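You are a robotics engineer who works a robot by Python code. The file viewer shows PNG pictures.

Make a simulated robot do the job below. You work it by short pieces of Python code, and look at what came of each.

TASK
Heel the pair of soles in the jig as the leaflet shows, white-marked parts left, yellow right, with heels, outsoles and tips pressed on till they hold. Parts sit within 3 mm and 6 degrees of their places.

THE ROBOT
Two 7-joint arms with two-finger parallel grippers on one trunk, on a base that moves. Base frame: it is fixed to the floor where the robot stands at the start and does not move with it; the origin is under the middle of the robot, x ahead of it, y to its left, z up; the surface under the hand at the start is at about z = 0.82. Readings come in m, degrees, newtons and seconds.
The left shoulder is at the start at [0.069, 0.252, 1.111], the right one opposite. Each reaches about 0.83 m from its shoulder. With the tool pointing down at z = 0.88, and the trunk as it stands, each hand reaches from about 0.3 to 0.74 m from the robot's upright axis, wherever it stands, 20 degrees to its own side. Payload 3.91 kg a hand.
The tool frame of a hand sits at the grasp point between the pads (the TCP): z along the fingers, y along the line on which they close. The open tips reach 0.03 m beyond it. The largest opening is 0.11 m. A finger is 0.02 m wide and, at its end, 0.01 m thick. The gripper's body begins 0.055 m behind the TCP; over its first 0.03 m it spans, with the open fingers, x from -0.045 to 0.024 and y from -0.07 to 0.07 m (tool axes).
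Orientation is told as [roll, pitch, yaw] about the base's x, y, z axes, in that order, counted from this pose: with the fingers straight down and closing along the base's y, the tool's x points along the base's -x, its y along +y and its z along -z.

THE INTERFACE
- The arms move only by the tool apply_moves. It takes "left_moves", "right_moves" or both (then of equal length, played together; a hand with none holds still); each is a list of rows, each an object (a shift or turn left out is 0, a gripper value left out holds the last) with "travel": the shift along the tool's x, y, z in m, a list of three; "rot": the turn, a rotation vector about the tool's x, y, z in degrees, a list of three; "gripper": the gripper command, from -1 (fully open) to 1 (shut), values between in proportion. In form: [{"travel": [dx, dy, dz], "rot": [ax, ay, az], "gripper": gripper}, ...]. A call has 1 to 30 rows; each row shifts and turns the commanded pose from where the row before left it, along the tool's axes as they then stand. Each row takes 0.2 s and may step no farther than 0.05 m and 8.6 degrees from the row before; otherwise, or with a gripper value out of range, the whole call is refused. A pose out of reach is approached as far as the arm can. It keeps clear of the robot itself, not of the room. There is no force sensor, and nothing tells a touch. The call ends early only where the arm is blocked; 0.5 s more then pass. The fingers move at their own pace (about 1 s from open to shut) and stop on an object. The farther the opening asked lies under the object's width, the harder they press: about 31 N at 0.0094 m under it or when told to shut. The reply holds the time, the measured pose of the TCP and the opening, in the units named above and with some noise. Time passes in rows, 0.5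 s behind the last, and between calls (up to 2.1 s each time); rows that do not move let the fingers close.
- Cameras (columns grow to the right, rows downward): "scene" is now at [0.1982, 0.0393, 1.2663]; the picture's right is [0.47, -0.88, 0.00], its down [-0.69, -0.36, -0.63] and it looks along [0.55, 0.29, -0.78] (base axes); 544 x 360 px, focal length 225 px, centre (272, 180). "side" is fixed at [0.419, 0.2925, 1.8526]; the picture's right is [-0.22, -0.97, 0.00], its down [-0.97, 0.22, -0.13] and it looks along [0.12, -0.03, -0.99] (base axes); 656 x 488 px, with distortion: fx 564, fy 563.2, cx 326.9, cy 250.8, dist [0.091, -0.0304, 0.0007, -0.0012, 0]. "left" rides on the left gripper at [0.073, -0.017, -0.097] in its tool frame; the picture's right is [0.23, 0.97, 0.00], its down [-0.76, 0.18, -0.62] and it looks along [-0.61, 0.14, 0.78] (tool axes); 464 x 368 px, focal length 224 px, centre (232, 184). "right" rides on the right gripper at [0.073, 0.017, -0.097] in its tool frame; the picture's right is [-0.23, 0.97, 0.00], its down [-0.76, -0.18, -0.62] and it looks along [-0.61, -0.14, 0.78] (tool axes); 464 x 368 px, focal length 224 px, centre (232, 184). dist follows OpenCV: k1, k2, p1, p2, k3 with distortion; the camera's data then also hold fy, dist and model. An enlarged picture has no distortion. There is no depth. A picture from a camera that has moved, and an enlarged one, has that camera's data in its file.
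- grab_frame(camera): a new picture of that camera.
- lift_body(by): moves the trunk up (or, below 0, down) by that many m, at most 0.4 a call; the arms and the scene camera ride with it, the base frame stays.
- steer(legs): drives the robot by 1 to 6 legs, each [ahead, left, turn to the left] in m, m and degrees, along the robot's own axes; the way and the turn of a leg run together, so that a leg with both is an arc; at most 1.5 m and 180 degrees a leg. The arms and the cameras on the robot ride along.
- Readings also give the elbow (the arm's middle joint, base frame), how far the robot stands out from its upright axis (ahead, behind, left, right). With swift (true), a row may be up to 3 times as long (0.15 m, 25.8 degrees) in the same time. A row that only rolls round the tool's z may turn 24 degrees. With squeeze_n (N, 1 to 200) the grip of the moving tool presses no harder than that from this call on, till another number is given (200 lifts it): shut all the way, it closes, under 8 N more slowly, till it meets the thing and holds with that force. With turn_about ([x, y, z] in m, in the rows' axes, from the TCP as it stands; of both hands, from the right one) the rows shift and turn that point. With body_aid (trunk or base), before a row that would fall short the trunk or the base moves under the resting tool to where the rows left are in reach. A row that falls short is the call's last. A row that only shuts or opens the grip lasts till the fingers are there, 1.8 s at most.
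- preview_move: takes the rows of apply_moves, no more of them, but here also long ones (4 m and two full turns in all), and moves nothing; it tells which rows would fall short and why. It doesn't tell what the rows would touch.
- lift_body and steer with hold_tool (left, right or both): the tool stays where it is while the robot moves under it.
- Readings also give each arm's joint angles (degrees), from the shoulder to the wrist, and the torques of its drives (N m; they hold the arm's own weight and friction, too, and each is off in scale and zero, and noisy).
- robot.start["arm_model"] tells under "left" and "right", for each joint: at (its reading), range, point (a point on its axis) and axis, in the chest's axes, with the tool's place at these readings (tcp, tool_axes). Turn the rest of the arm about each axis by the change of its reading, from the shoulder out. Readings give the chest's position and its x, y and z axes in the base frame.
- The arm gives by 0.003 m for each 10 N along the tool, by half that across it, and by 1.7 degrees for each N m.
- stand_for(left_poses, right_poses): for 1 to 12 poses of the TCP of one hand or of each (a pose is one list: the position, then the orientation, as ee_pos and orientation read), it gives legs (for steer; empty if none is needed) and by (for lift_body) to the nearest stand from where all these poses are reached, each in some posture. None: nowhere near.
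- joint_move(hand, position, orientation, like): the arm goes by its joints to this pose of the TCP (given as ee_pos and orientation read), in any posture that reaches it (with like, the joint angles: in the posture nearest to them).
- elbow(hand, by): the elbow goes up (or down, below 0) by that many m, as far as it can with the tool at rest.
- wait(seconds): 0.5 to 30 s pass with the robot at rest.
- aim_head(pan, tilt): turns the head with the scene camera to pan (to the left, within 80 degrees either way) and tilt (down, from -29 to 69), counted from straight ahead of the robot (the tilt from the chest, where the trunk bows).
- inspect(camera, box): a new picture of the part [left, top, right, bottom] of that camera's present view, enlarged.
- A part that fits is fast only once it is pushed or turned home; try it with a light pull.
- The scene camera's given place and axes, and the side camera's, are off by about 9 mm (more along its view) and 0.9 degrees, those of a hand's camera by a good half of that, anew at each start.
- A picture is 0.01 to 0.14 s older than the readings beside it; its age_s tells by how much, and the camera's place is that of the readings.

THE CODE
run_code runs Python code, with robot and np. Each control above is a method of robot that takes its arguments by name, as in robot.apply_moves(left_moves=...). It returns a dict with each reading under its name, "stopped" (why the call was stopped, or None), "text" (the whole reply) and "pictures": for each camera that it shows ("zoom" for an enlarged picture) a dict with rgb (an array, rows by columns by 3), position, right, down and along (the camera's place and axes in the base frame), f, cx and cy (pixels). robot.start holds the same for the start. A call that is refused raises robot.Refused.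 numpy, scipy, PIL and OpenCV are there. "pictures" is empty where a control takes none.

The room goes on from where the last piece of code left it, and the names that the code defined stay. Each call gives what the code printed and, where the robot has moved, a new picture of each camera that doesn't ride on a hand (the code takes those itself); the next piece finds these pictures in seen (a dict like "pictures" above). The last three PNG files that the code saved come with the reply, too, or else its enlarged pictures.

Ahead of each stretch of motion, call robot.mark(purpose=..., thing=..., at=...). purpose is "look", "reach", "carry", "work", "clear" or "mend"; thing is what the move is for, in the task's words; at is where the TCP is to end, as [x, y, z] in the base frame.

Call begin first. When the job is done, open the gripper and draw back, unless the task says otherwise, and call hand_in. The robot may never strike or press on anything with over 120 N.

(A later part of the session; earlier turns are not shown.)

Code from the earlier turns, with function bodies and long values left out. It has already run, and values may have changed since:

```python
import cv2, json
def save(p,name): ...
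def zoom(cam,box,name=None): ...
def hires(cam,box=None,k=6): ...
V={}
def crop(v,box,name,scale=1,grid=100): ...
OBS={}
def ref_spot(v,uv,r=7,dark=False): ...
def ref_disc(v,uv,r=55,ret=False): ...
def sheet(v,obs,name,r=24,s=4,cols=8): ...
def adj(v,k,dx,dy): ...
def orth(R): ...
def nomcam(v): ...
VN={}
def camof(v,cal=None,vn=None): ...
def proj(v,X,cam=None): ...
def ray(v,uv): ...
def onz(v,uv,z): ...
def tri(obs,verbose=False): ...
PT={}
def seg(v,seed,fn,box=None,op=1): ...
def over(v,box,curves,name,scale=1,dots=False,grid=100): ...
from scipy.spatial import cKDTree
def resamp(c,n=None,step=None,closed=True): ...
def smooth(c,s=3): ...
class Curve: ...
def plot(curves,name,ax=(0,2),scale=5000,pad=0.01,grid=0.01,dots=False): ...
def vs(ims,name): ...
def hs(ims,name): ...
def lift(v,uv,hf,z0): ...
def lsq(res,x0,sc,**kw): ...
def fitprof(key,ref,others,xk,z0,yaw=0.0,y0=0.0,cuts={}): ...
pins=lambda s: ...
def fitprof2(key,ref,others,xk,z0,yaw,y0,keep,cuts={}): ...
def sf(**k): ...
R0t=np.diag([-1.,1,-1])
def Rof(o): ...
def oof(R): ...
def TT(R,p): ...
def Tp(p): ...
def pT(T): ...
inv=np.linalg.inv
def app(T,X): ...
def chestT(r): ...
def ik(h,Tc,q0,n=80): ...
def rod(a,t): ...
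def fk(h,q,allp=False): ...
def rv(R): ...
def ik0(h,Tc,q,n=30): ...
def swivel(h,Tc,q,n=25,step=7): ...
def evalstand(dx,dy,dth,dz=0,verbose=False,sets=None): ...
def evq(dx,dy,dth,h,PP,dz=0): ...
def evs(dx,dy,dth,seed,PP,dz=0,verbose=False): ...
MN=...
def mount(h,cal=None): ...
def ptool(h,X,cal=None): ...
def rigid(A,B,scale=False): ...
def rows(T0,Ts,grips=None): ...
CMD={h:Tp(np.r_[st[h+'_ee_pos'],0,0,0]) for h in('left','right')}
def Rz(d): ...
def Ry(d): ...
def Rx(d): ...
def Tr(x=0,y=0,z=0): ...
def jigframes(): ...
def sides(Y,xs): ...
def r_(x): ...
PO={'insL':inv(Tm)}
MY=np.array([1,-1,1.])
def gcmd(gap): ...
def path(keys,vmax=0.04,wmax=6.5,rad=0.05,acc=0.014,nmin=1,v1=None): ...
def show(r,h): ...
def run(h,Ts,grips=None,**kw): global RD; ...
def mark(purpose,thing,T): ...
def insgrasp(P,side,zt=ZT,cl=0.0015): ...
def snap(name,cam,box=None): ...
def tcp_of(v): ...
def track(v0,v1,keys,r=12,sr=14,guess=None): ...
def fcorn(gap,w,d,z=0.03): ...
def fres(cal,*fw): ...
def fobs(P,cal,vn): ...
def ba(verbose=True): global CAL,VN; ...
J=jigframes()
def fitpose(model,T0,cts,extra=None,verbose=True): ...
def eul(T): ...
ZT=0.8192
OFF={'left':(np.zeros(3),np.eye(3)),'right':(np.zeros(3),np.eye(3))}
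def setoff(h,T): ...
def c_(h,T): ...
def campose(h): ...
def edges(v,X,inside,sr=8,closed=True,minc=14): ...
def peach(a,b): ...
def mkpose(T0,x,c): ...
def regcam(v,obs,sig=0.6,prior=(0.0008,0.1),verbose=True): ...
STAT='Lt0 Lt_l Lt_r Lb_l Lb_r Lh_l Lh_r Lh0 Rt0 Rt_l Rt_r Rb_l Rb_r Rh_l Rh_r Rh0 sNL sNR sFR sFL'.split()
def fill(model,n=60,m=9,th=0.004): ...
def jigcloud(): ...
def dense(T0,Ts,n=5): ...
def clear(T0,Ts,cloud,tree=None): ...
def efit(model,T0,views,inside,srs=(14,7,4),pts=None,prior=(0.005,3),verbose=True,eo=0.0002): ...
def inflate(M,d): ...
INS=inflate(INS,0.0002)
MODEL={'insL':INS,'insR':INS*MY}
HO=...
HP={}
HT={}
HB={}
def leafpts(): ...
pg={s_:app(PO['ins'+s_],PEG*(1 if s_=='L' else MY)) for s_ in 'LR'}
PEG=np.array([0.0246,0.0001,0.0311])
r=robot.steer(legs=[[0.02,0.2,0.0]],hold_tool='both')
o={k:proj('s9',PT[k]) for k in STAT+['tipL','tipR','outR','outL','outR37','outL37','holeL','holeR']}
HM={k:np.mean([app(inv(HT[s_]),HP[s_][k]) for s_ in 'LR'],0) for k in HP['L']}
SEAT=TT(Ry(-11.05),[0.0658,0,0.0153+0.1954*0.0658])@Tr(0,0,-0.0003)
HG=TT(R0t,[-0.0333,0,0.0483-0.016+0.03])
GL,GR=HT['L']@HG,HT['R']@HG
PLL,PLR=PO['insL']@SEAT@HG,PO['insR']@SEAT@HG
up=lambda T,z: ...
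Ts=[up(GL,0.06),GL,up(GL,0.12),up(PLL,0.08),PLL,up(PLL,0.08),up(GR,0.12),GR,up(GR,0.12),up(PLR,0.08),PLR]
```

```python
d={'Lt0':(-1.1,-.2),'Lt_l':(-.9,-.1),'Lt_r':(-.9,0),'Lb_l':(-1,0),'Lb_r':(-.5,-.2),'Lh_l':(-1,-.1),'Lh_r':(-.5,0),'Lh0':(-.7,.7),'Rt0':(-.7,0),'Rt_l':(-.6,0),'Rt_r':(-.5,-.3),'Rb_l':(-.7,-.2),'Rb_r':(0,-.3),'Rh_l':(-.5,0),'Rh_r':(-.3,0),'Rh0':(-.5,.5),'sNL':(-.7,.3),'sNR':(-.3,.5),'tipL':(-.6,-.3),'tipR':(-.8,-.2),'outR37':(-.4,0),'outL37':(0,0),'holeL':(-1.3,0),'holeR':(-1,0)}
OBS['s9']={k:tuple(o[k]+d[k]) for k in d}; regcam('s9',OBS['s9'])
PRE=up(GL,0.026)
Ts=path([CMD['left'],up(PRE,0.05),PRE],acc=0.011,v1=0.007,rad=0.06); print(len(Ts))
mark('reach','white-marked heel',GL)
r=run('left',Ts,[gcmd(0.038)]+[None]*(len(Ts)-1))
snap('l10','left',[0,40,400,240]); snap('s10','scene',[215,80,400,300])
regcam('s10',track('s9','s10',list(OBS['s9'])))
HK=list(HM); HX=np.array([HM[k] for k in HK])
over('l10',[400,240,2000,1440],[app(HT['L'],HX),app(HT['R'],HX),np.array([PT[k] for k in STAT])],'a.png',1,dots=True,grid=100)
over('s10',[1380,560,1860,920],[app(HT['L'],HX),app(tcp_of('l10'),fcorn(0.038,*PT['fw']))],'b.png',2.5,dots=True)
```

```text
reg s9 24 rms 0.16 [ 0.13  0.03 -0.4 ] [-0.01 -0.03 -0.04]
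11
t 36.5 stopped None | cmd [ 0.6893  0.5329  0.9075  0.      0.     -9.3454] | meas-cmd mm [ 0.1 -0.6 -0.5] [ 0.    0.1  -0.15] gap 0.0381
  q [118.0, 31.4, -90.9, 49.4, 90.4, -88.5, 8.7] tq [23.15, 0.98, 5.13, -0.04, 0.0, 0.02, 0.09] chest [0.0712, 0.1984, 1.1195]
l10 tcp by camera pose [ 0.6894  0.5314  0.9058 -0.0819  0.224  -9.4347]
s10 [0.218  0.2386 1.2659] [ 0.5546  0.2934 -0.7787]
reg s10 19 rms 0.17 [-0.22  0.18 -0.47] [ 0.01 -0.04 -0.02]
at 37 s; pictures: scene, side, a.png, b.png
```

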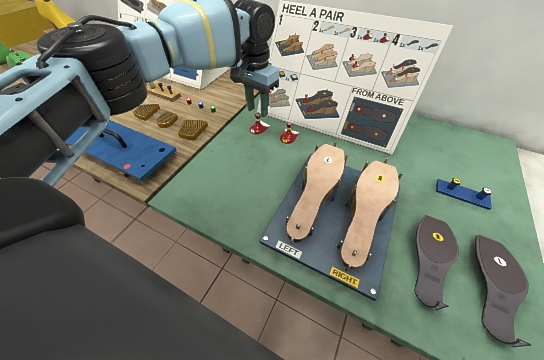

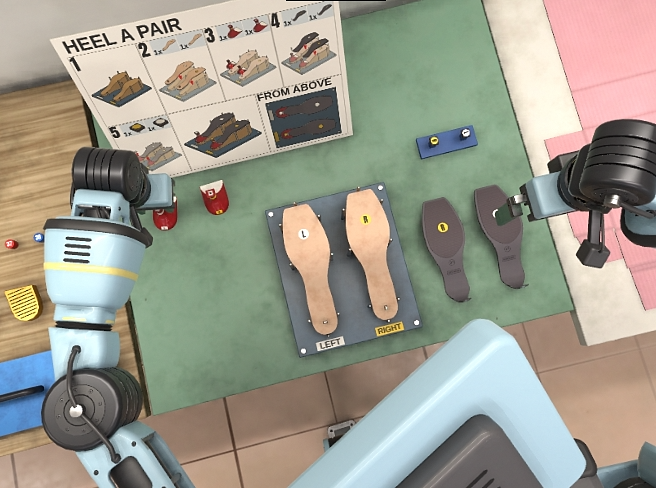

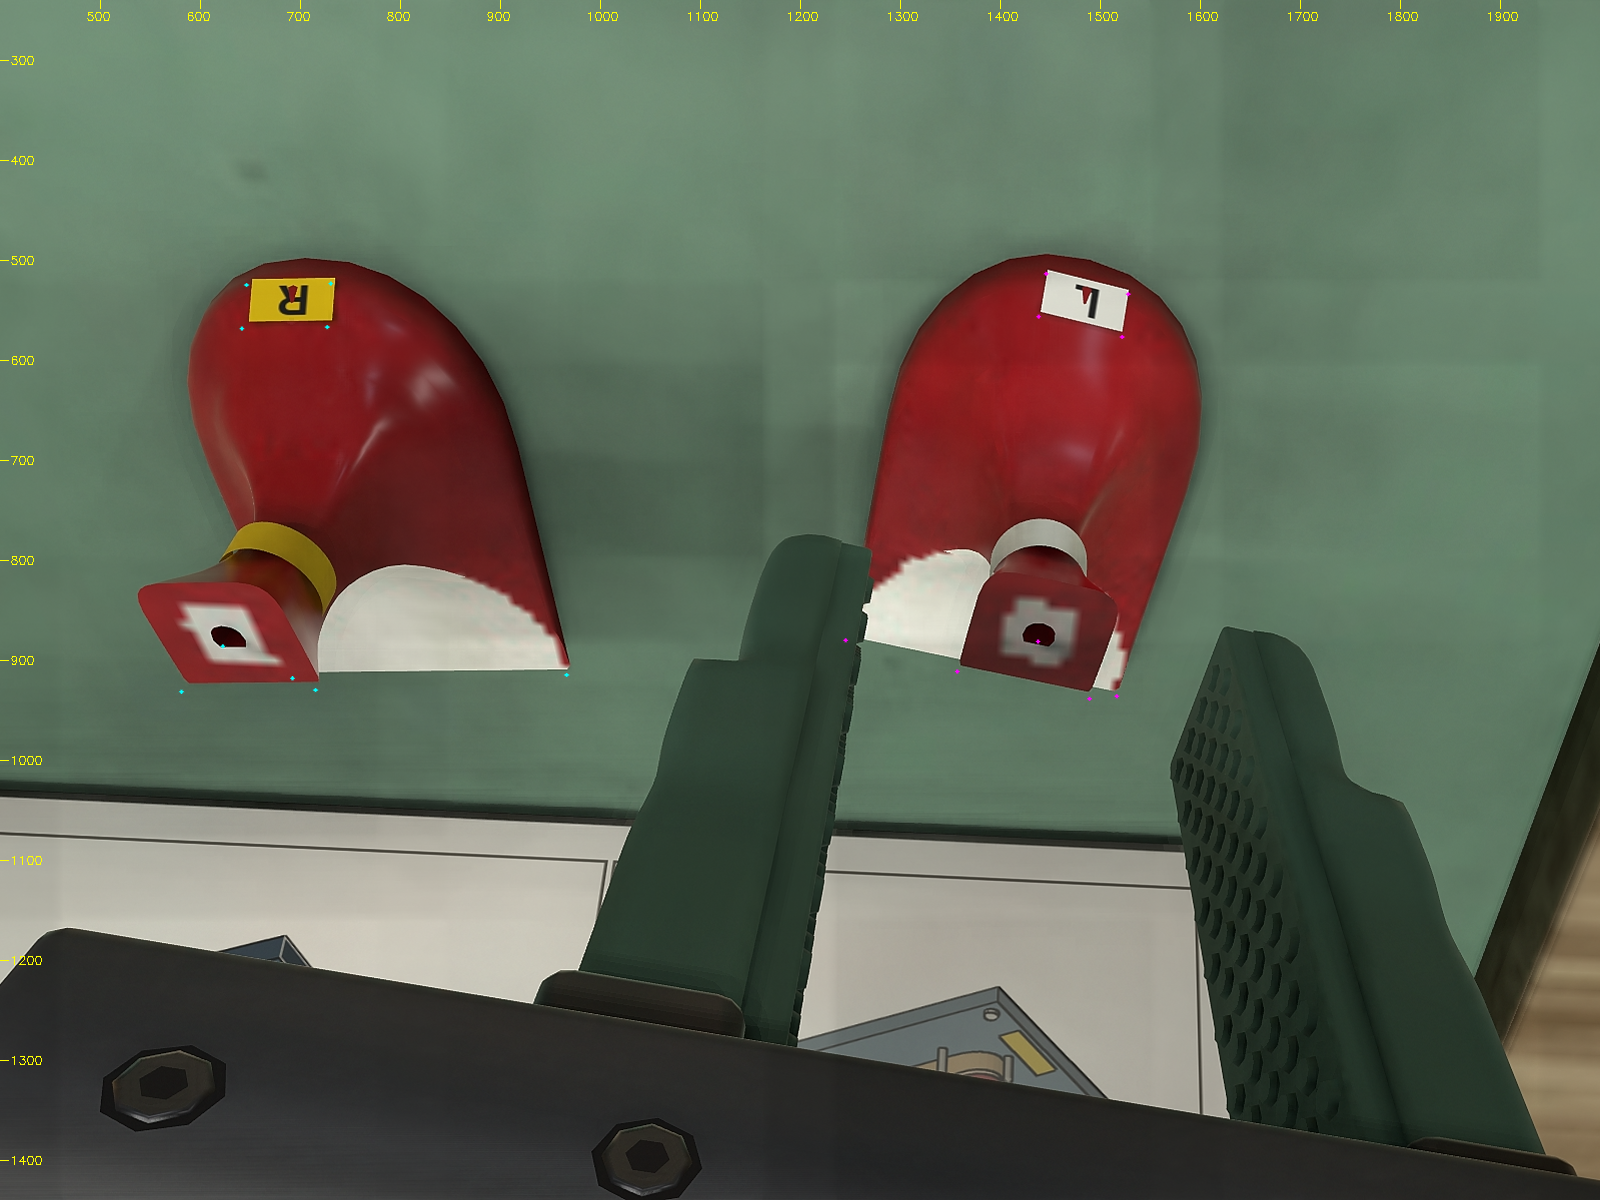

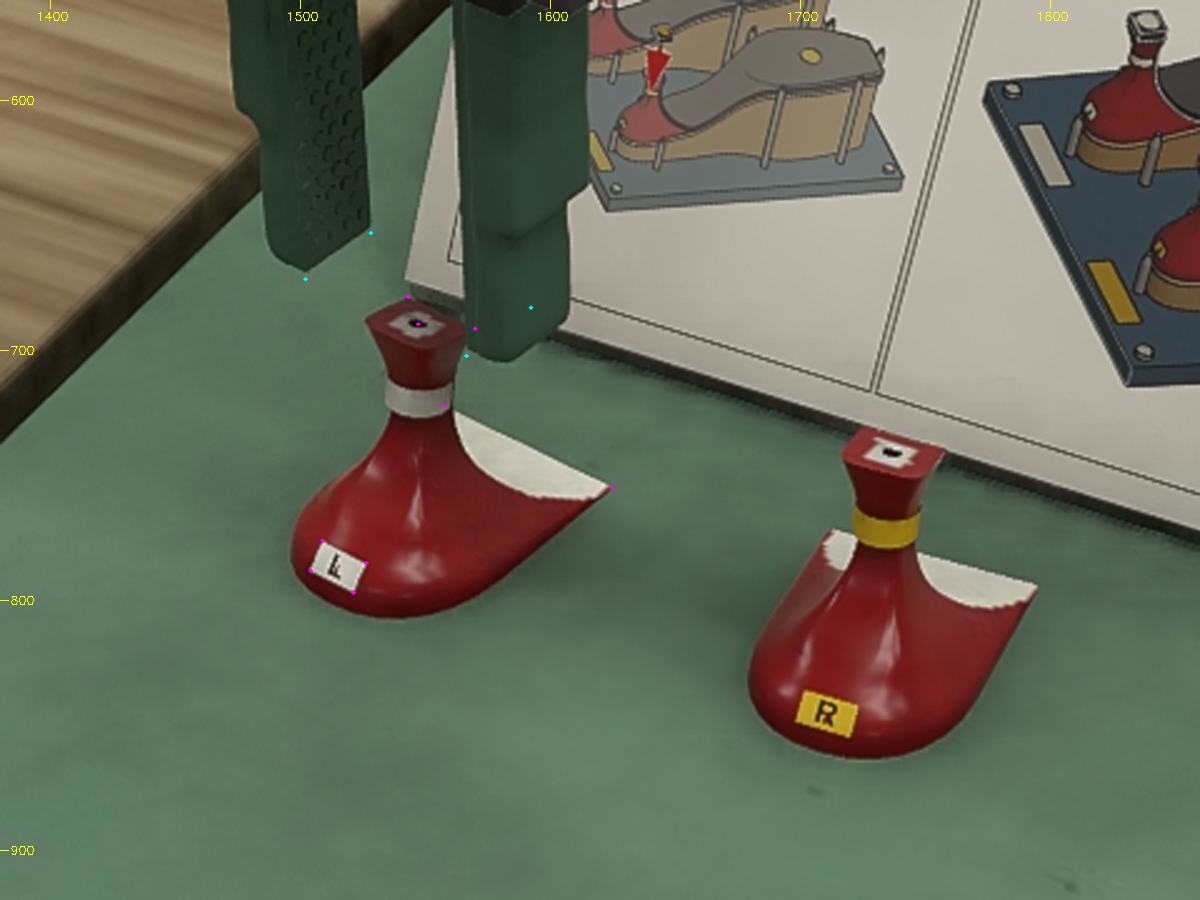

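```python
o10={'L':dict(LR=(1447.5,509.5),LL=(1529.5,530),UR=(1440.5,551.5),UL=(1522.5,572),tr=(1359,904),tl=(1491,932),bl=(1519,931),hole=(1439,875.5)),
     'R':dict(LR=(652,519),LL=(735.5,517.5),UR=(648.5,561.5),UL=(732,560),tr=(587,923),tl=(720,921),bl=(971,908),hole=(628,876.5))}
for s_ in 'LR':
    HO[s_]['hole']={v:OBS[v]['hole'+s_] for v in('side0','scene0','left0','s9')}
    for k in o10[s_]: HO[s_][k]['l10']=o10[s_][k]
def unH(x):
    M={'bl':np.array([0,x[0],x[1]]),'tl':x[2:5],'UL':x[5:8],'LL':x[8:11],'hole':np.array([x[11],0,x[12]])}
    for a,b in(('bl','br'),('tl','tr'),('UL','UR'),('LL','LR')): M[b]=M[a]*MY
    T={s_:TT(Rz(np.degrees(x[13+3*i+2])),[x[13+3*i],x[14+3*i],ZT]) for i,s_ in enumerate('LR')}
    return M,T,x[19:25]
def r_(x):
    M,T,n=unH(x); cam=camof('l10',None,{'l10':n}); r=[]
    for s_ in 'LR':
        for k,o_ in HO[s_].items():
            for v,uv in o_.items(): r.append((proj(v,app(T[s_],M[k]),cam if v=='l10' else None)-uv)/(0.7 if v=='l10' else 0.5))
    r.append(n/np.array([.002]*3+[np.radians(.12)]*3)); return np.concatenate(r)
x0=np.r_[HM['bl'][1:],HM['tl'],HM['UL'],HM['LL'],HM['hole'][[0,2]],[v for s_ in 'LR' for v in (HT[s_][0,3],HT[s_][1,3],np.arctan2(HT[s_][1,0],HT[s_][0,0]))],np.zeros(6)]
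s=lsq(r_,x0,1e-3,loss='soft_l1'); HM,HT,VN['l10']=unH(s.x); print(np.sqrt((s.fun**2).mean()),VN['l10'][:3]*1000,np.degrees(VN['l10'][3:])); print({k:np.round(HM[k]*1000,2).tolist() for k in HM})
HK=list(HM); HX=np.array([HM[k] for k in HK])
Tt=tcp_of('l10'); print(pT(Tt)); setoff('left',Tt)
GL,GR=HT['L']@HG,HT['R']@HG; print(pT(GL))
hb=resamp(HB['R'],120); hb=hb[hb[:,0]<-0.003]
over('l10',[550,450,1650,1000],[np.vstack([app(HT[s_],HX) for s_ in 'LR']),np.vstack([app(HT[s_],hb) for s_ in 'LR'])],'a.png',1.5,dots=True)
Ts=path([CMD['left'],c_('left',GL)],acc=0.006)
r=run('left',Ts); r=run('left',[CMD['left']],[1.0])
snap('l11','left',[160,40,320,230]); snap('s11','scene',[215,80,400,300])
regcam('s11',track('s9','s11',list(OBS['s9'])))
over('l11',[1050,400,1850,1300],[app(HT['L'],HX),app(HT['L'],hb)],'b.png',1.2,dots=True)
over('s11',[1380,560,1860,920],[app(HT['L'],HX)],'c.png',2.5,dots=True)
```

```text
0.5453217101677883 [0.3134 0.1604 1.1692] [-0.1291 -0.0092  0.0658]
{'bl': [0.0, 22.41, 0.6], 'tl': [-24.97, 8.36, 47.08], 'UL': [-57.46, 5.57, 9.86], 'LL': [-61.61, 5.59, 5.35], 'hole': [-31.9, 0.0, 48.42], 'br': [0.0, -22.41, 0.6], 'tr': [-24.97, -8.36, 47.08], 'UR': [-57.46, -5.57, 9.86], 'LR': [-61.61, -5.59, 5.35]}
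[ 0.6897  0.5314  0.907  -0.2078  0.1938 -9.3694]
off left [ 0.38 -1.49 -0.55] [-0.17  0.23 -0.02]
[ 0.6895  0.533   0.8815  0.      0.     -9.1944]
t 37.8 stopped None | cmd [ 0.6891  0.5345  0.882   0.2072 -0.1944 -9.171 ] | meas-cmd mm [ 1.3  0.3 -1.2] [-0.21  0.29 -0.23] gap 0.0381
  q [115.5, 31.2, -90.6, 48.8, 89.5, -86.3, 8.3] tq [22.65, 0.81, 4.72, 0.15, 0.03, 0.03, 0.03] chest [0.0712, 0.1984, 1.1195]
t 38.5 stopped None | cmd [ 0.6891  0.5345  0.882   0.2072 -0.1944 -9.171 ] | meas-cmd mm [ 1.1  0.  -1.2] [-0.01 -0.21 -0.13] gap 0.0156
  q [115.6, 31.6, -90.7, 49.8, 89.1, -85.9, 8.9] tq [22.7, 1.05, 4.94, -0.72, 0.08, -0.04, -0.02] chest [0.0712, 0.1984, 1.1195]
l11 tcp by camera pose [ 0.6887  0.5324  0.8822  0.1447 -0.373  -9.3688]
s11 [0.218  0.2385 1.2659] [ 0.5546  0.2934 -0.7787]
reg s11 18 rms 0.21 [-0.11  0.28 -0.31] [-0.   -0.02 -0.01]
at 39 s; pictures: scene, side, a.png, b.png, c.png
```

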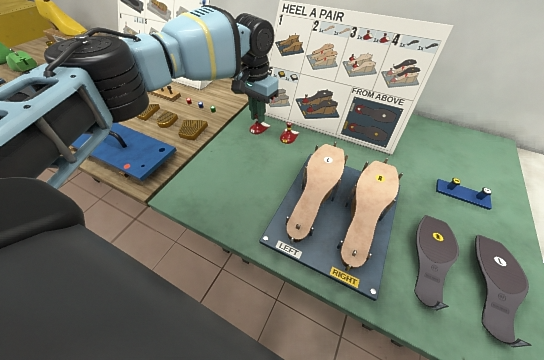

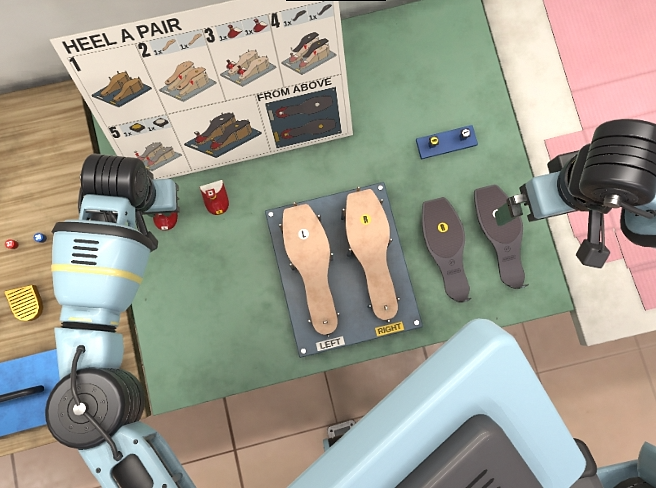

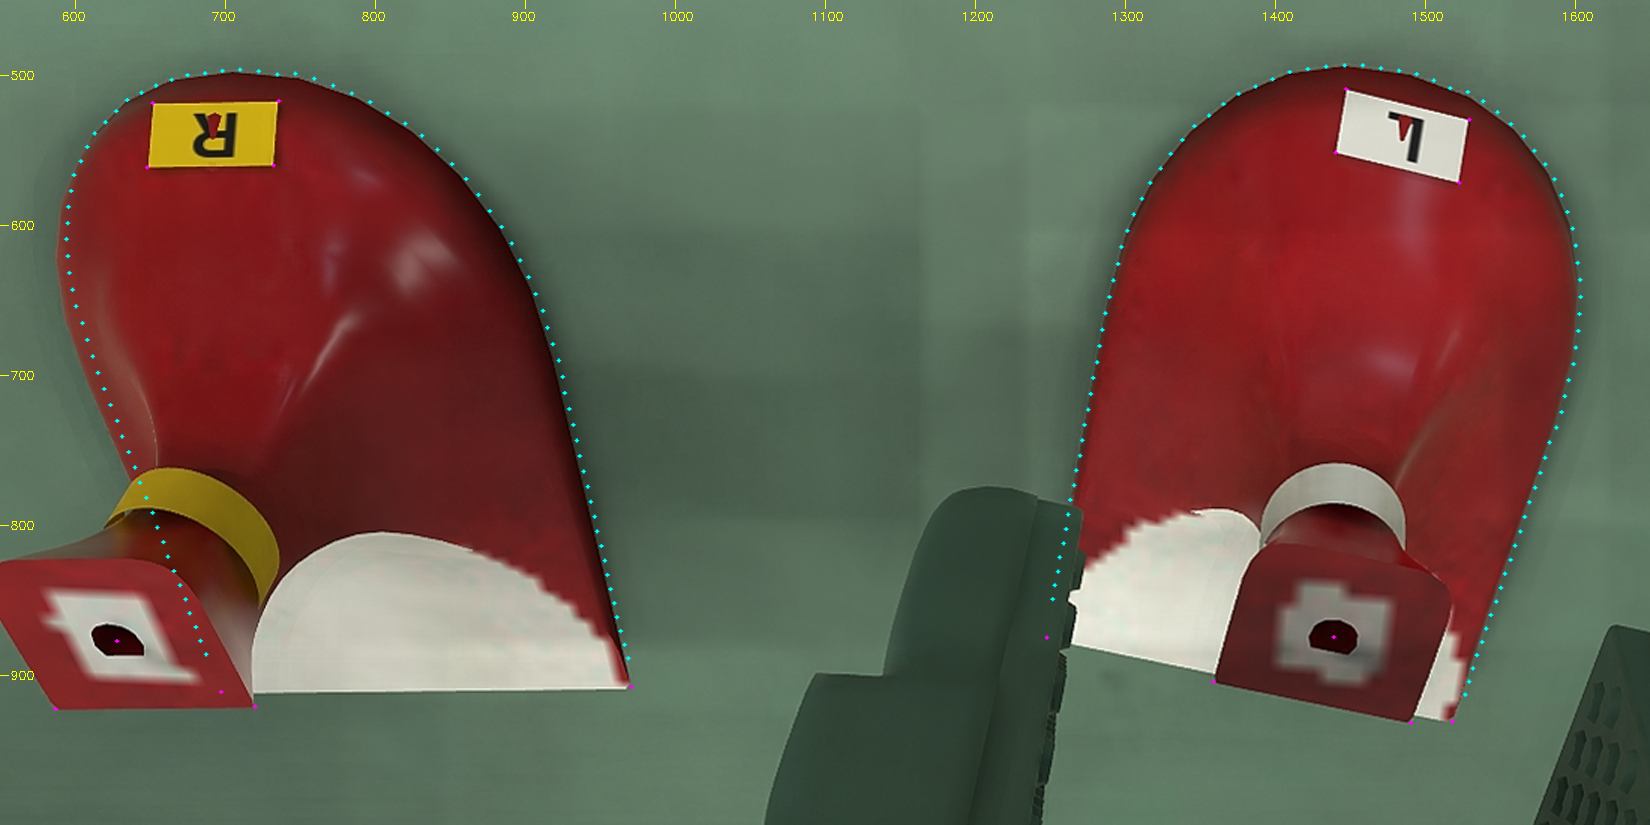

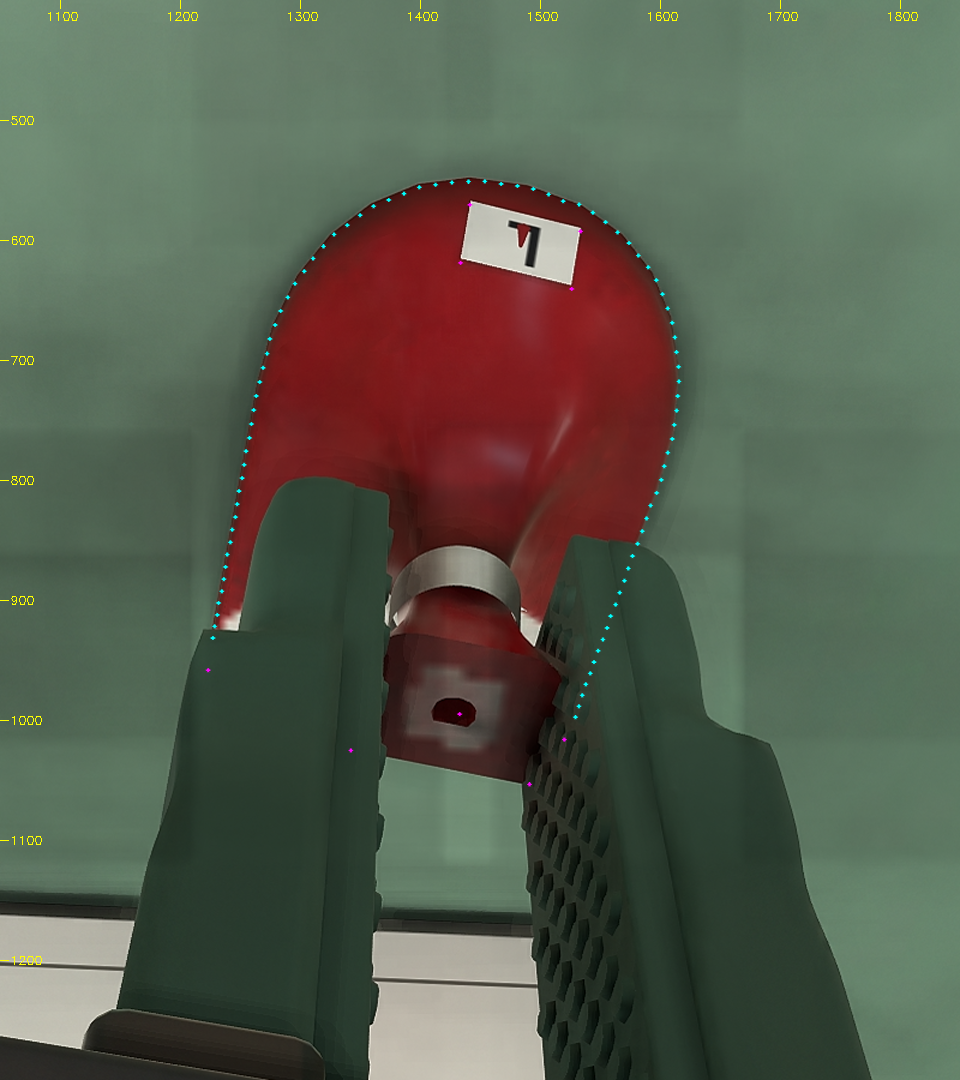

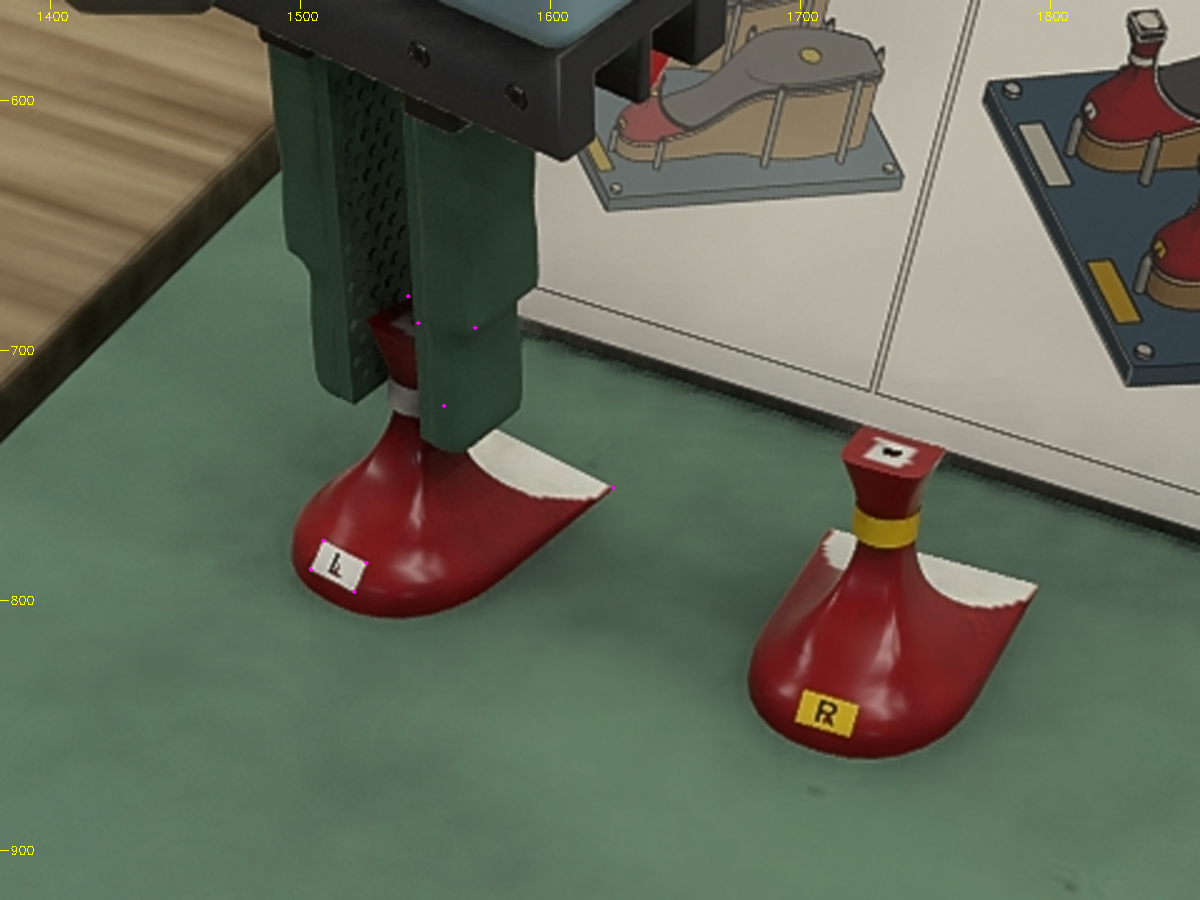

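```python
def efit2(parts,T0,views,srs=(14,7,4),pts=None,prior=(0.003,2),c=None,verbose=True):
    c=np.vstack([p[0] for p in parts]).mean(0) if c is None else np.array(c); x=np.zeros(6)
    pr=np.r_[np.ones(3)*prior[0],np.radians(np.ones(3)*prior[1])]
    for sr in srs:
        T=mkpose(T0,x,c); E=[(v,m,edges(v,app(T,m),ins,sr*(1.8 if V[v]['cam'] in MN else 1))) for v in views for m,ins in parts]
        def res(x):
            T=mkpose(T0,x,c); r=[((proj(v,app(T,m[e[0]]))-e[1])*e[2]).sum(1)/(2 if V[v]['cam'] in MN else 1) for v,m,e in E if len(e[0])]
            for v,m,uv in (pts or []): r.append((proj(v,app(T,m))-uv)*1.0)
            r.append(x/pr); return np.concatenate(r)
        sc=[1e-3]*3+[.01]*3
        s=lsq(res,x,sc,loss='soft_l1'); s=lsq(res,s.x,sc,loss='cauchy',f_scale=0.8); x=s.x
    if verbose: print('efit',[(v,len(e[0])) for v,m,e in E],'med %.2f'%np.median(np.abs(s.fun)),'d',np.round(x[:3]*1000,2),np.round(np.degrees(x[3:6]),2))
    return mkpose(T0,x,c)
LAB=resamp(np.array([HM[k] for k in('UL','UR','LR','LL')]),40); LAB=LAB[cKDTree(np.array([HM[k] for k in('UL','UR','LR','LL')])).query(LAB)[0]>0.0006]
HBO=inflate(hb,-0.0003); HBO[:,2]=0.0004
isred=lambda a:a[0]>1.45*a[1] and a[0]>1.3*a[2]
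HPARTS=[(LAB,lambda a,b:a[1]>b[1]+25 and not isred(a)),(HBO,lambda a,b:(isred(a) or a.sum()<0.6*b.sum()) and not isred(b))]
P10=efit2(HPARTS,HT['L'],['l10'],srs=(4,3),pts=[('l10',HM[k],o10['L'][k]) for k in('hole','tl','tr')])
P11=efit2(HPARTS,HT['L'],['l11'],srs=(5,3),pts=[('l11',HM['hole'],(1428,993.5)),('l11',HM['tl'],(1488,1053))])
HOLD=inv(tcp_of('l11'))@P11; print(eul(HOLD),eul(inv(HG)))
PLL=PO['insL']@SEAT@inv(HOLD); print(pT(PLL))
OFF['left']=(np.array([0.0002,-0.0005,-0.0002]),np.eye(3))
C0=CMD['left']
K=[C0,Tr(-0.005,0,0.06)@C0,c_('left',Tr(0.02,0.09,0.05)@PLL),c_('left',Tr(0,0,0.045)@PLL),c_('left',Tr(0,0,0.0155)@PLL)]
Ts=path(K,vmax=0.04,acc=0.01,v1=0.005); Ts+=[Ts[-1]]*3
print(len(Ts),clear(C0,Ts,app(HOLD,hb)))
mark('carry','white-marked heel',PLL)
r=run('left',Ts)
snap('l12','left',[0,0,464,240]); snap('s12','scene',[250,130,420,310]); snap('d12','side',[240,170,480,370])
regcam('s12',track('s9','s12',list(OBS['s9'])))
Tt=tcp_of('l12'); Pw=Tt@HOLD; print(eul(inv(PO['insL']@SEAT)@Pw))
over('l12',[0,0,2784,1440],[app(Pw,HX),np.array([PT[k] for k in STAT]),app(Pw,HBO),app(PO['insL'],INS),app(PO['insR'],INS*MY)],'a.png',0.6,dots=True,grid=200)
over('s12',[1560,1100,2200,1700],[app(Pw,HX),app(Pw,HBO)],'b.png',1.6,dots=True)
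```

```text
efit [('l10', 36), ('l10', 81)] med 0.21 d [-0.25 -0.22  1.08] [-0.14 -0.33 -0.19]
efit [('l11', 36), ('l11', 72)] med 0.26 d [-0.92 -0.41  2.  ] [ 0.54 -0.63 -0.32]
[  -0.0327   -0.        0.0608 -179.6079    0.2526 -179.8514] [ -0.0333   0.       0.0623 180.       0.     180.    ]
[  0.4242   0.288    0.9154  -0.5603 -10.7253   0.8701]
20 [201.9 200.7 193.  170.8 145.1 121.4 102.1  83.8  63.1  53.6  48.6  40.8  40.5  32.5  22.4  14.9  11.7  11.7  11.7  11.7]
t 42.6 stopped None | cmd [  0.424    0.2885   0.9311  -0.5603 -10.7253   0.8701] | meas-cmd mm [-0.4  0.3  1.6] [-0.34 -0.17  0.03] gap 0.0156
  q [121.2, 31.4, -91.0, 126.9, 80.9, -89.3, 96.4] tq [16.06, 0.07, 6.19, -0.63, -0.08, -0.04, 0.02] chest [0.0702, 0.1991, 1.1203]
l12 tcp by camera pose [  0.4234   0.2876   0.9306  -0.8564 -10.7127   0.8248]
s12 [0.2175 0.2386 1.2672] [ 0.5547  0.2934 -0.7786]
d12 [0.419  0.2925 1.8526] [ 0.1235 -0.0284 -0.9919]
reg s12 11 rms 0.20 [-0.06  0.07 -0.22] [ 0.03 -0.01 -0.01]
[ 0.002  -0.0008  0.0151 -0.3049  0.012  -0.0432]
at 43 s; pictures: scene, side, a.png, b.png
```

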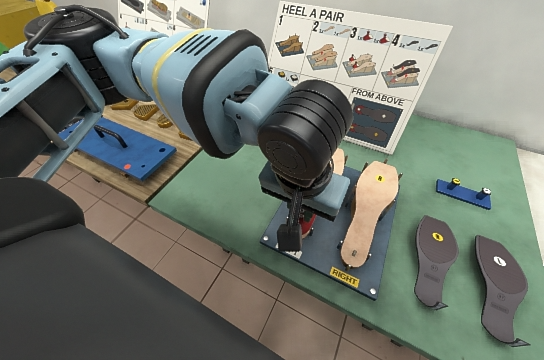

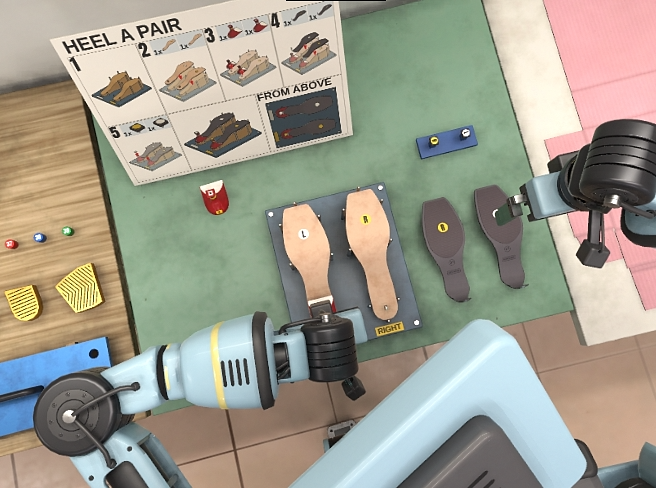

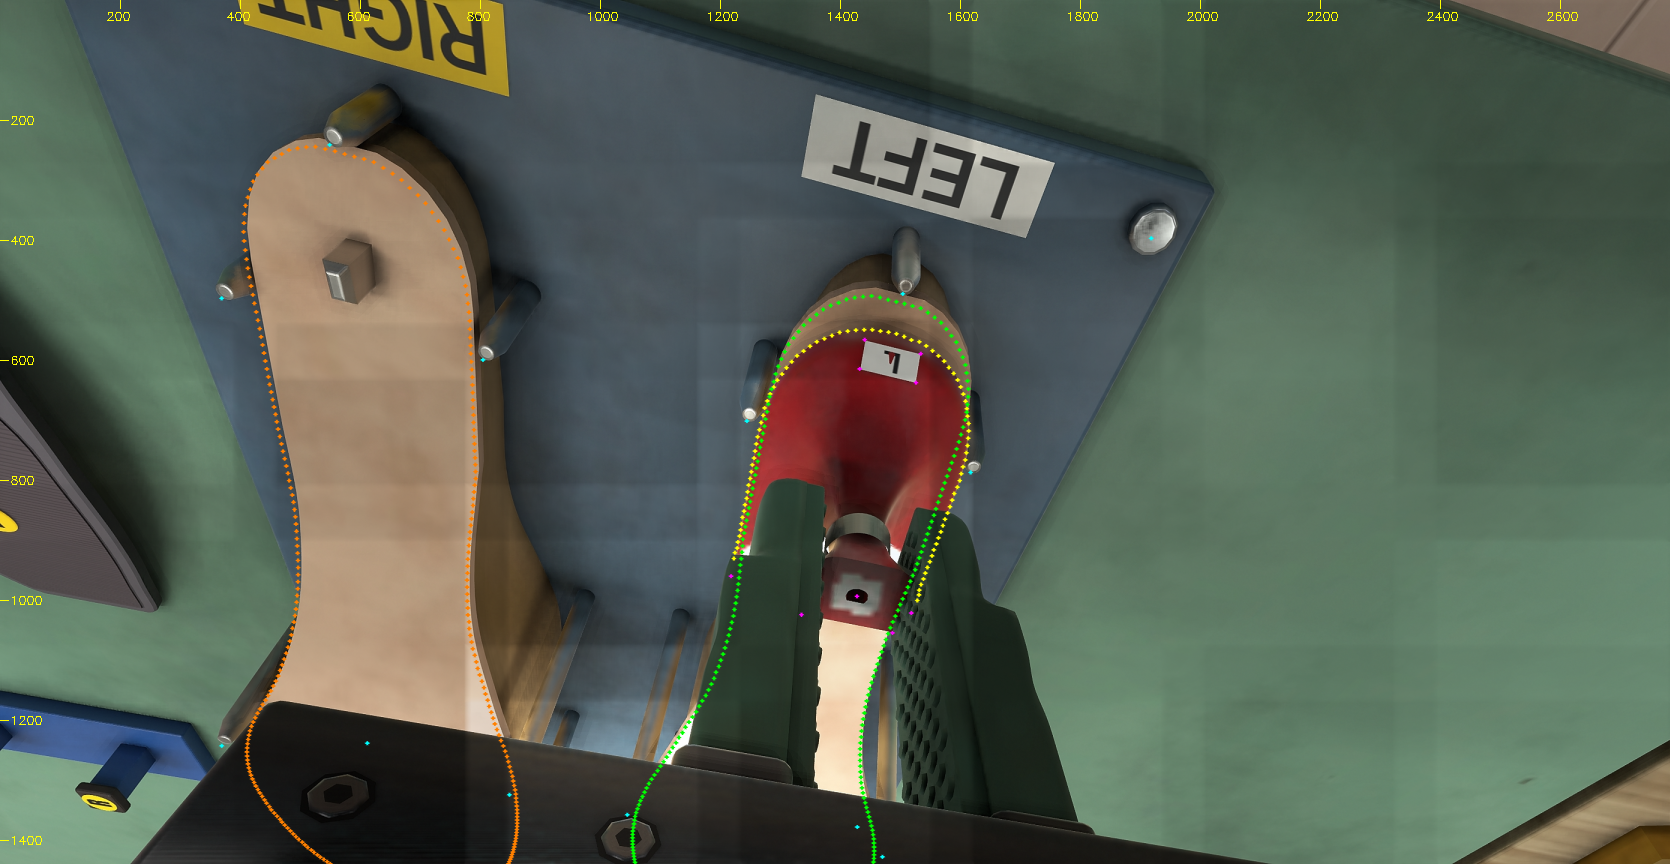

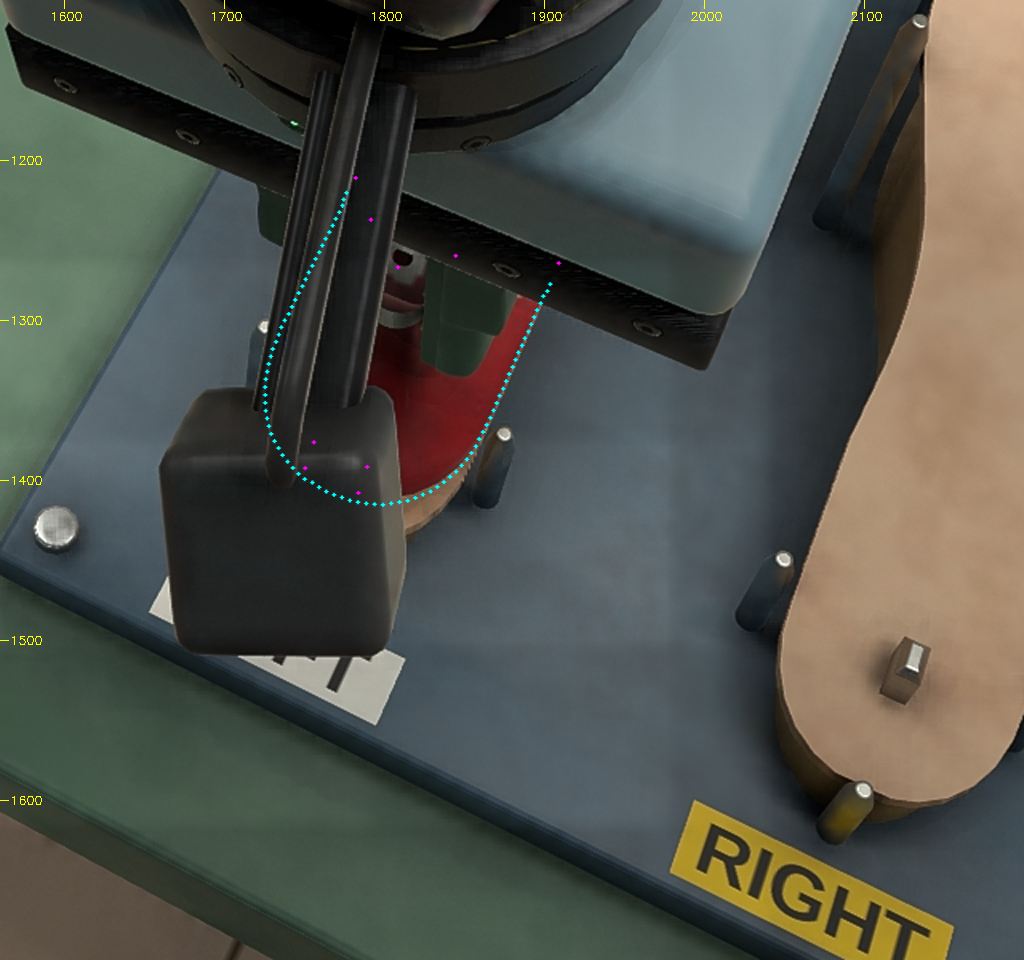

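```python
def findcirc(v,X,r,guess,sr=6,rs=(0.9,0.95,1,1.05,1.1)):
    th=np.linspace(0,2*np.pi,48,endpoint=False); c0=proj(v,X); im=V[v]['rgb']
    R_=int(np.abs(proj(v,X+[r,r,0])-c0).max()*2+sr+10); x0,y0=int(guess[0])-R_,int(guess[1])-R_
    g=cv2.GaussianBlur(crop(im,[x0,y0,x0+2*R_,y0+2*R_],None,grid=0).astype(np.float32).mean(2),(0,0),0.8)
    best=(-1e9,)
    du,dv=np.meshgrid(np.arange(-sr,sr+.01,0.5),np.arange(-sr,sr+.01,0.5)); du=du.ravel();dv=dv.ravel()
    for k in rs:
        e=proj(v,X+np.c_[np.cos(th),np.sin(th),0*th]*r*k)-c0; t=np.roll(e,-1,0)-np.roll(e,1,0); n=np.c_[t[:,1],-t[:,0]]; n/=np.linalg.norm(n,axis=1,keepdims=True); n*=np.sign((n*e).sum())
        f=lambda P:cv2.remap(g,(P[None,:,0]+du[:,None]+guess[0]-x0-.5).astype(np.float32),(P[None,:,1]+dv[:,None]+guess[1]-y0-.5).astype(np.float32),cv2.INTER_LINEAR)
        sc=np.clip(f(e-n*1.2)-f(e+n*1.2),-20,35).mean(1); i=sc.argmax()
        if sc[i]>best[0]: best=(sc[i],guess[0]+du[i],guess[1]+dv[i],k)
    return best
def regpins(v,guess,sr=5,sig=1.0,prior=(0.0015,0.2),name='a.png',fixed={}):
    o={}
    for k,uv in guess.items():
        rr=0.0012 if k[0] in 'LR' else (0.004 if k[0]=='s' else (0.0063 if k.startswith('tip') else None))
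        if rr: b=findcirc(v,PT[k],rr,uv,sr); o[k]=b[1:3]
        else: o[k]=uv
    o.update(fixed)
    regcam(v,o,sig=sig,prior=prior); print({k:np.round(proj(v,PT[k])-o[k],1).tolist() for k in o})
    if name: return o,sheet(v,o,name,r=36,s=3,cols=min(len(o),7))
    return o,None
# calibrate heel model curves on the l10 view
i_,p_,n_=edges('l10',app(HT['L'],HBO),HPARTS[1][1],6); Q=app(inv(HT['L']),onz('l10',p_,ZT+0.0004)); dd=np.linalg.norm(Q-HBO[i_],axis=1); sg=np.sign(((Q-HBO[i_])*(HBO[i_]-HBO.mean(0))).sum(1)); print('outline off',np.median(dd*sg))
HBO=inflate(HBO,np.median(dd*sg))
i_,p_,n_=edges('l10',app(HT['L'],LAB),HPARTS[0][1],4); print('label off px',np.median(((p_-proj('l10',app(HT['L'],LAB[i_])))*n_).sum(1)))
HPARTS=[(LAB,HPARTS[0][1]),(HBO,HPARTS[1][1])]
P10=efit2(HPARTS,HT['L'],['l10'],srs=(4,3),pts=[('l10',HM[k],o10['L'][k]) for k in('hole','tl','tr')],prior=(0.001,0.5))
P11=efit2(HPARTS,HT['L'],['l11'],srs=(5,3),pts=[('l11',HM['hole'],(1428,993.5)),('l11',HM['tl'],(1488,1053))],prior=(0.001,0.5))
HOLD=inv(tcp_of('l11'))@P11; print(eul(HOLD))
o,_=regpins('l12',dict(Rh0=(555,227),Rh_r=(373,485),Rh_l=(810,588),Lh0=(1509,477),Lh_r=(1248,690),Lh_l=(1623,777),sNL=(1920,386),Rb_r=(375,1231),tipR=(166,1338)))
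Tt=tcp_of('l12'); print(pT(Tt),pT(CMD['left']))
def heelerr(Pw,s_):
    E=inv(PO['ins'+s_])@Pw@inv(SEAT); sock=np.array([0.0246,0,0.0202]); print('socket off mm',np.round((app(E,sock)-sock)*1000,2),'rot',np.round(eul(E)[3:],2)); return E
heelerr(Tt@HOLD,'L')
print(tri({'s12':(1811.5,1260.5),'l12':(1428,993.5)},True),app(Tt@HOLD,HM['hole']))
hs([over('d12',[1780,1720,2080,1960],[app(Tt@HOLD,HX)],None,3,dots=True),over('s12',[1760,1220,1920,1440],[app(Tt@HOLD,HX),app(Tt@HOLD,HBO)],None,3.3,dots=True)],'b.png')
```

```text
outline off 7.278836050143812e-05
label off px -0.28442016247932755
efit [('l10', 36), ('l10', 81)] med 0.15 d [-0.08 -0.15  0.44] [-0.16 -0.19 -0.16]
efit [('l11', 36), ('l11', 72)] med 0.17 d [-0.74 -0.34  1.41] [ 0.46 -0.4  -0.31]
[  -0.0329    0.0001    0.0615 -179.6868    0.0286 -179.862 ]
reg l12 9 rms 0.80 [1.03 0.1  1.26] [-0.11 -0.02 -0.06]
{'Rh0': [0.3, 0.5], 'Rh_r': [-0.1, -1.0], 'Rh_l': [-0.5, 0.2], 'Lh0': [0.2, -0.2], 'Lh_r': [0.2, 0.1], 'Lh_l': [-0.2, -1.3], 'sNL': [-0.0, 0.4], 'Rb_r': [-0.0, 2.8], 'tipR': [0.1, -0.6]}
[  0.4244   0.2875   0.9319  -0.9666 -10.7316   0.7878] [  0.424    0.2885   0.9311  -0.5603 -10.7253   0.8701]
socket off mm [ 0.46 -0.95 15.93] rot [-0.48  0.22 -0.17]
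[0.4291 0.2874 0.9179] {'s12': [0.4, 0.1], 'l12': [0.1, 0.0]}
[0.4291 0.2874 0.9179] [0.4278 0.2872 0.9192]
at 43 s; pictures: a.png, b.png
```

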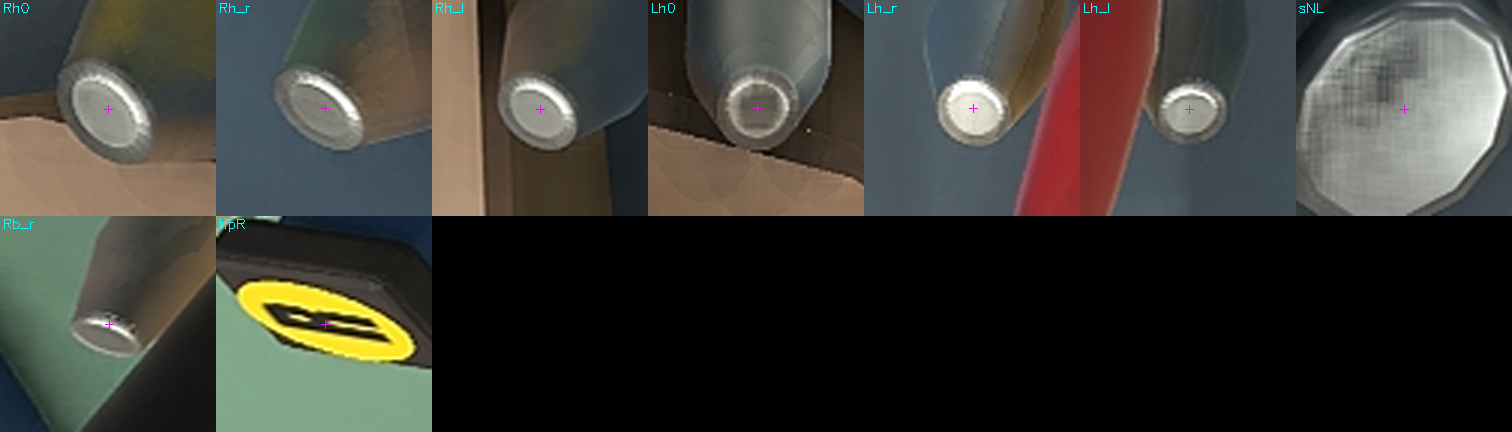

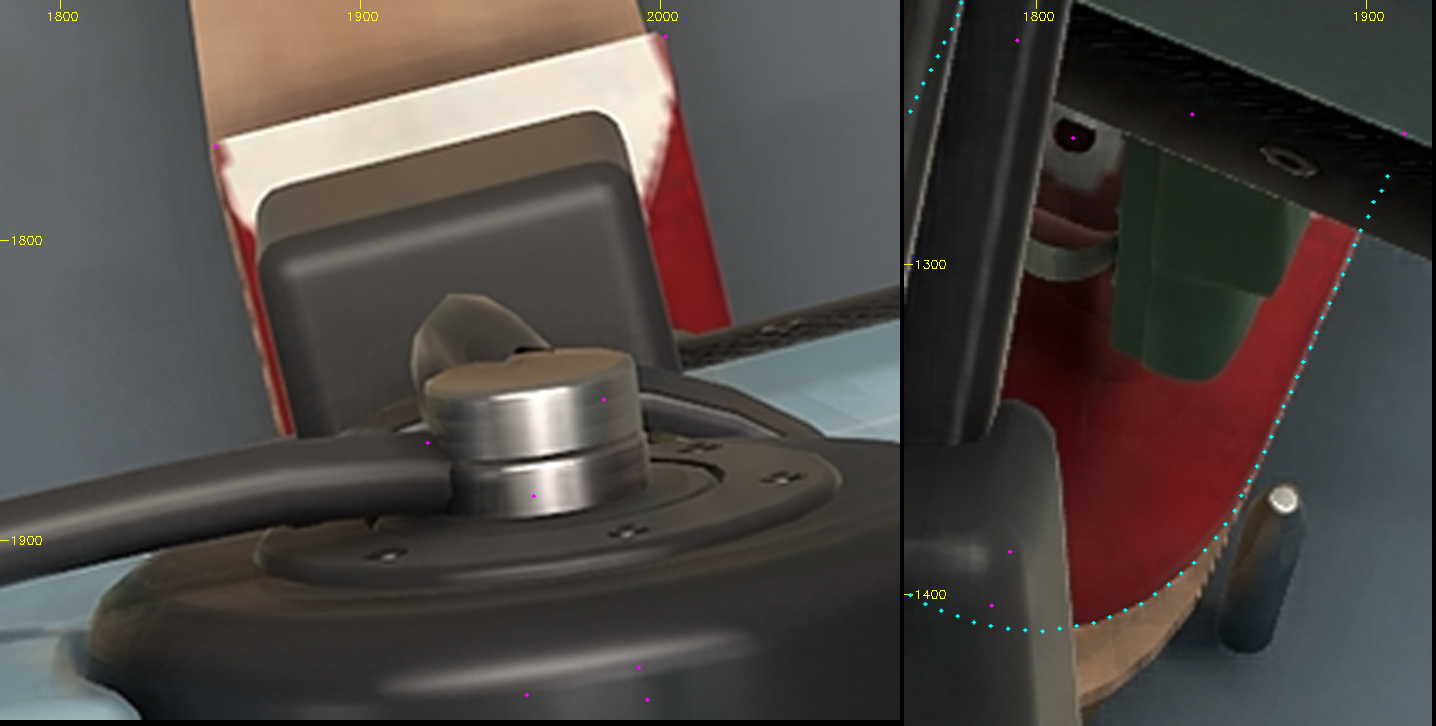

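```python
Pw=efit2(HPARTS,Tt@HOLD,['l12'],srs=(4,3),pts=[('l12',HM['hole'],(1428,993.5)),('l12',HM['tl'],(1488,1053)),('d12',HM['bl'],(1851.7,1766.3)),('d12',HM['br'],(2000.7,1730.3)),('d12',HM['bl'],(1851.7,1766.3)),('d12',HM['br'],(2000.7,1730.3)),('s12',HM['hole'],(1811.8,1260.6))],prior=(0.001,0.5))
heelerr(Pw,'L'); HOLD=inv(Tt)@Pw; print(eul(HOLD))
PLL=PO['insL']@SEAT@inv(HOLD); setoff('left',Tt); print(pT(PLL))
Ts=[c_('left',up(PLL,z)) for z in(0.014,0.0128,0.0115,0.009,0.006,0.003,0.001,0.0)]
r=run('left',Ts)
def hshot(n,s_,side=True):
    global Tt,Pw
    snap('l%d'%n,'left',[40,10,360,230]); snap('d%d'%n,'side',[280,270,420,351])
    v='l%d'%n
    return v
v=hshot(13,'L')
over(v,[240,60,2160,1380],[app(tcp_of(v)@HOLD,HX),np.array([PT[k] for k in STAT]),app(PO['insL'],INS)],'a.png',0.8,dots=True,grid=200)
over('d13',[1780,1720,2080,1960],[app(PO['insL']@SEAT,HX)],'b.png',3,dots=True)
```

```text
efit [('l12', 36), ('l12', 73)] med 0.23 d [ 0.12  0.07 -0.48] [ 0.02  0.29 -0.06]
socket off mm [ 0.66 -0.88 15.47] rot [-0.44  0.51 -0.22]
[  -0.033     0.0001    0.0622 -179.6631   -0.2662 -179.8025]
off left [ 0.4  -1.04  0.79] [-0.4  -0.01 -0.16]
[  0.4232   0.2878   0.9164  -0.5171 -11.2438   0.9249]
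t 44.5 stopped None | cmd [  0.4228   0.2889   0.9156  -0.1101 -11.2384   1.0035] | meas-cmd mm [ 0.2 -0.2  1.6] [-0.09  0.14  0.2 ] gap 0.0156
  q [119.7, 31.0, -92.5, 127.1, 78.3, -89.2, 97.6] tq [14.72, 0.2, 5.24, -0.25, -0.03, 0.02, 0.06] chest [0.0701, 0.1991, 1.1203]
l13 tcp by camera pose [  0.4226   0.2881   0.9171  -0.1621 -11.0297   1.2015]
d13 [0.419  0.2925 1.8526] [ 0.1235 -0.0284 -0.9919]
at 45 s; pictures: scene, side, a.png, b.png
```

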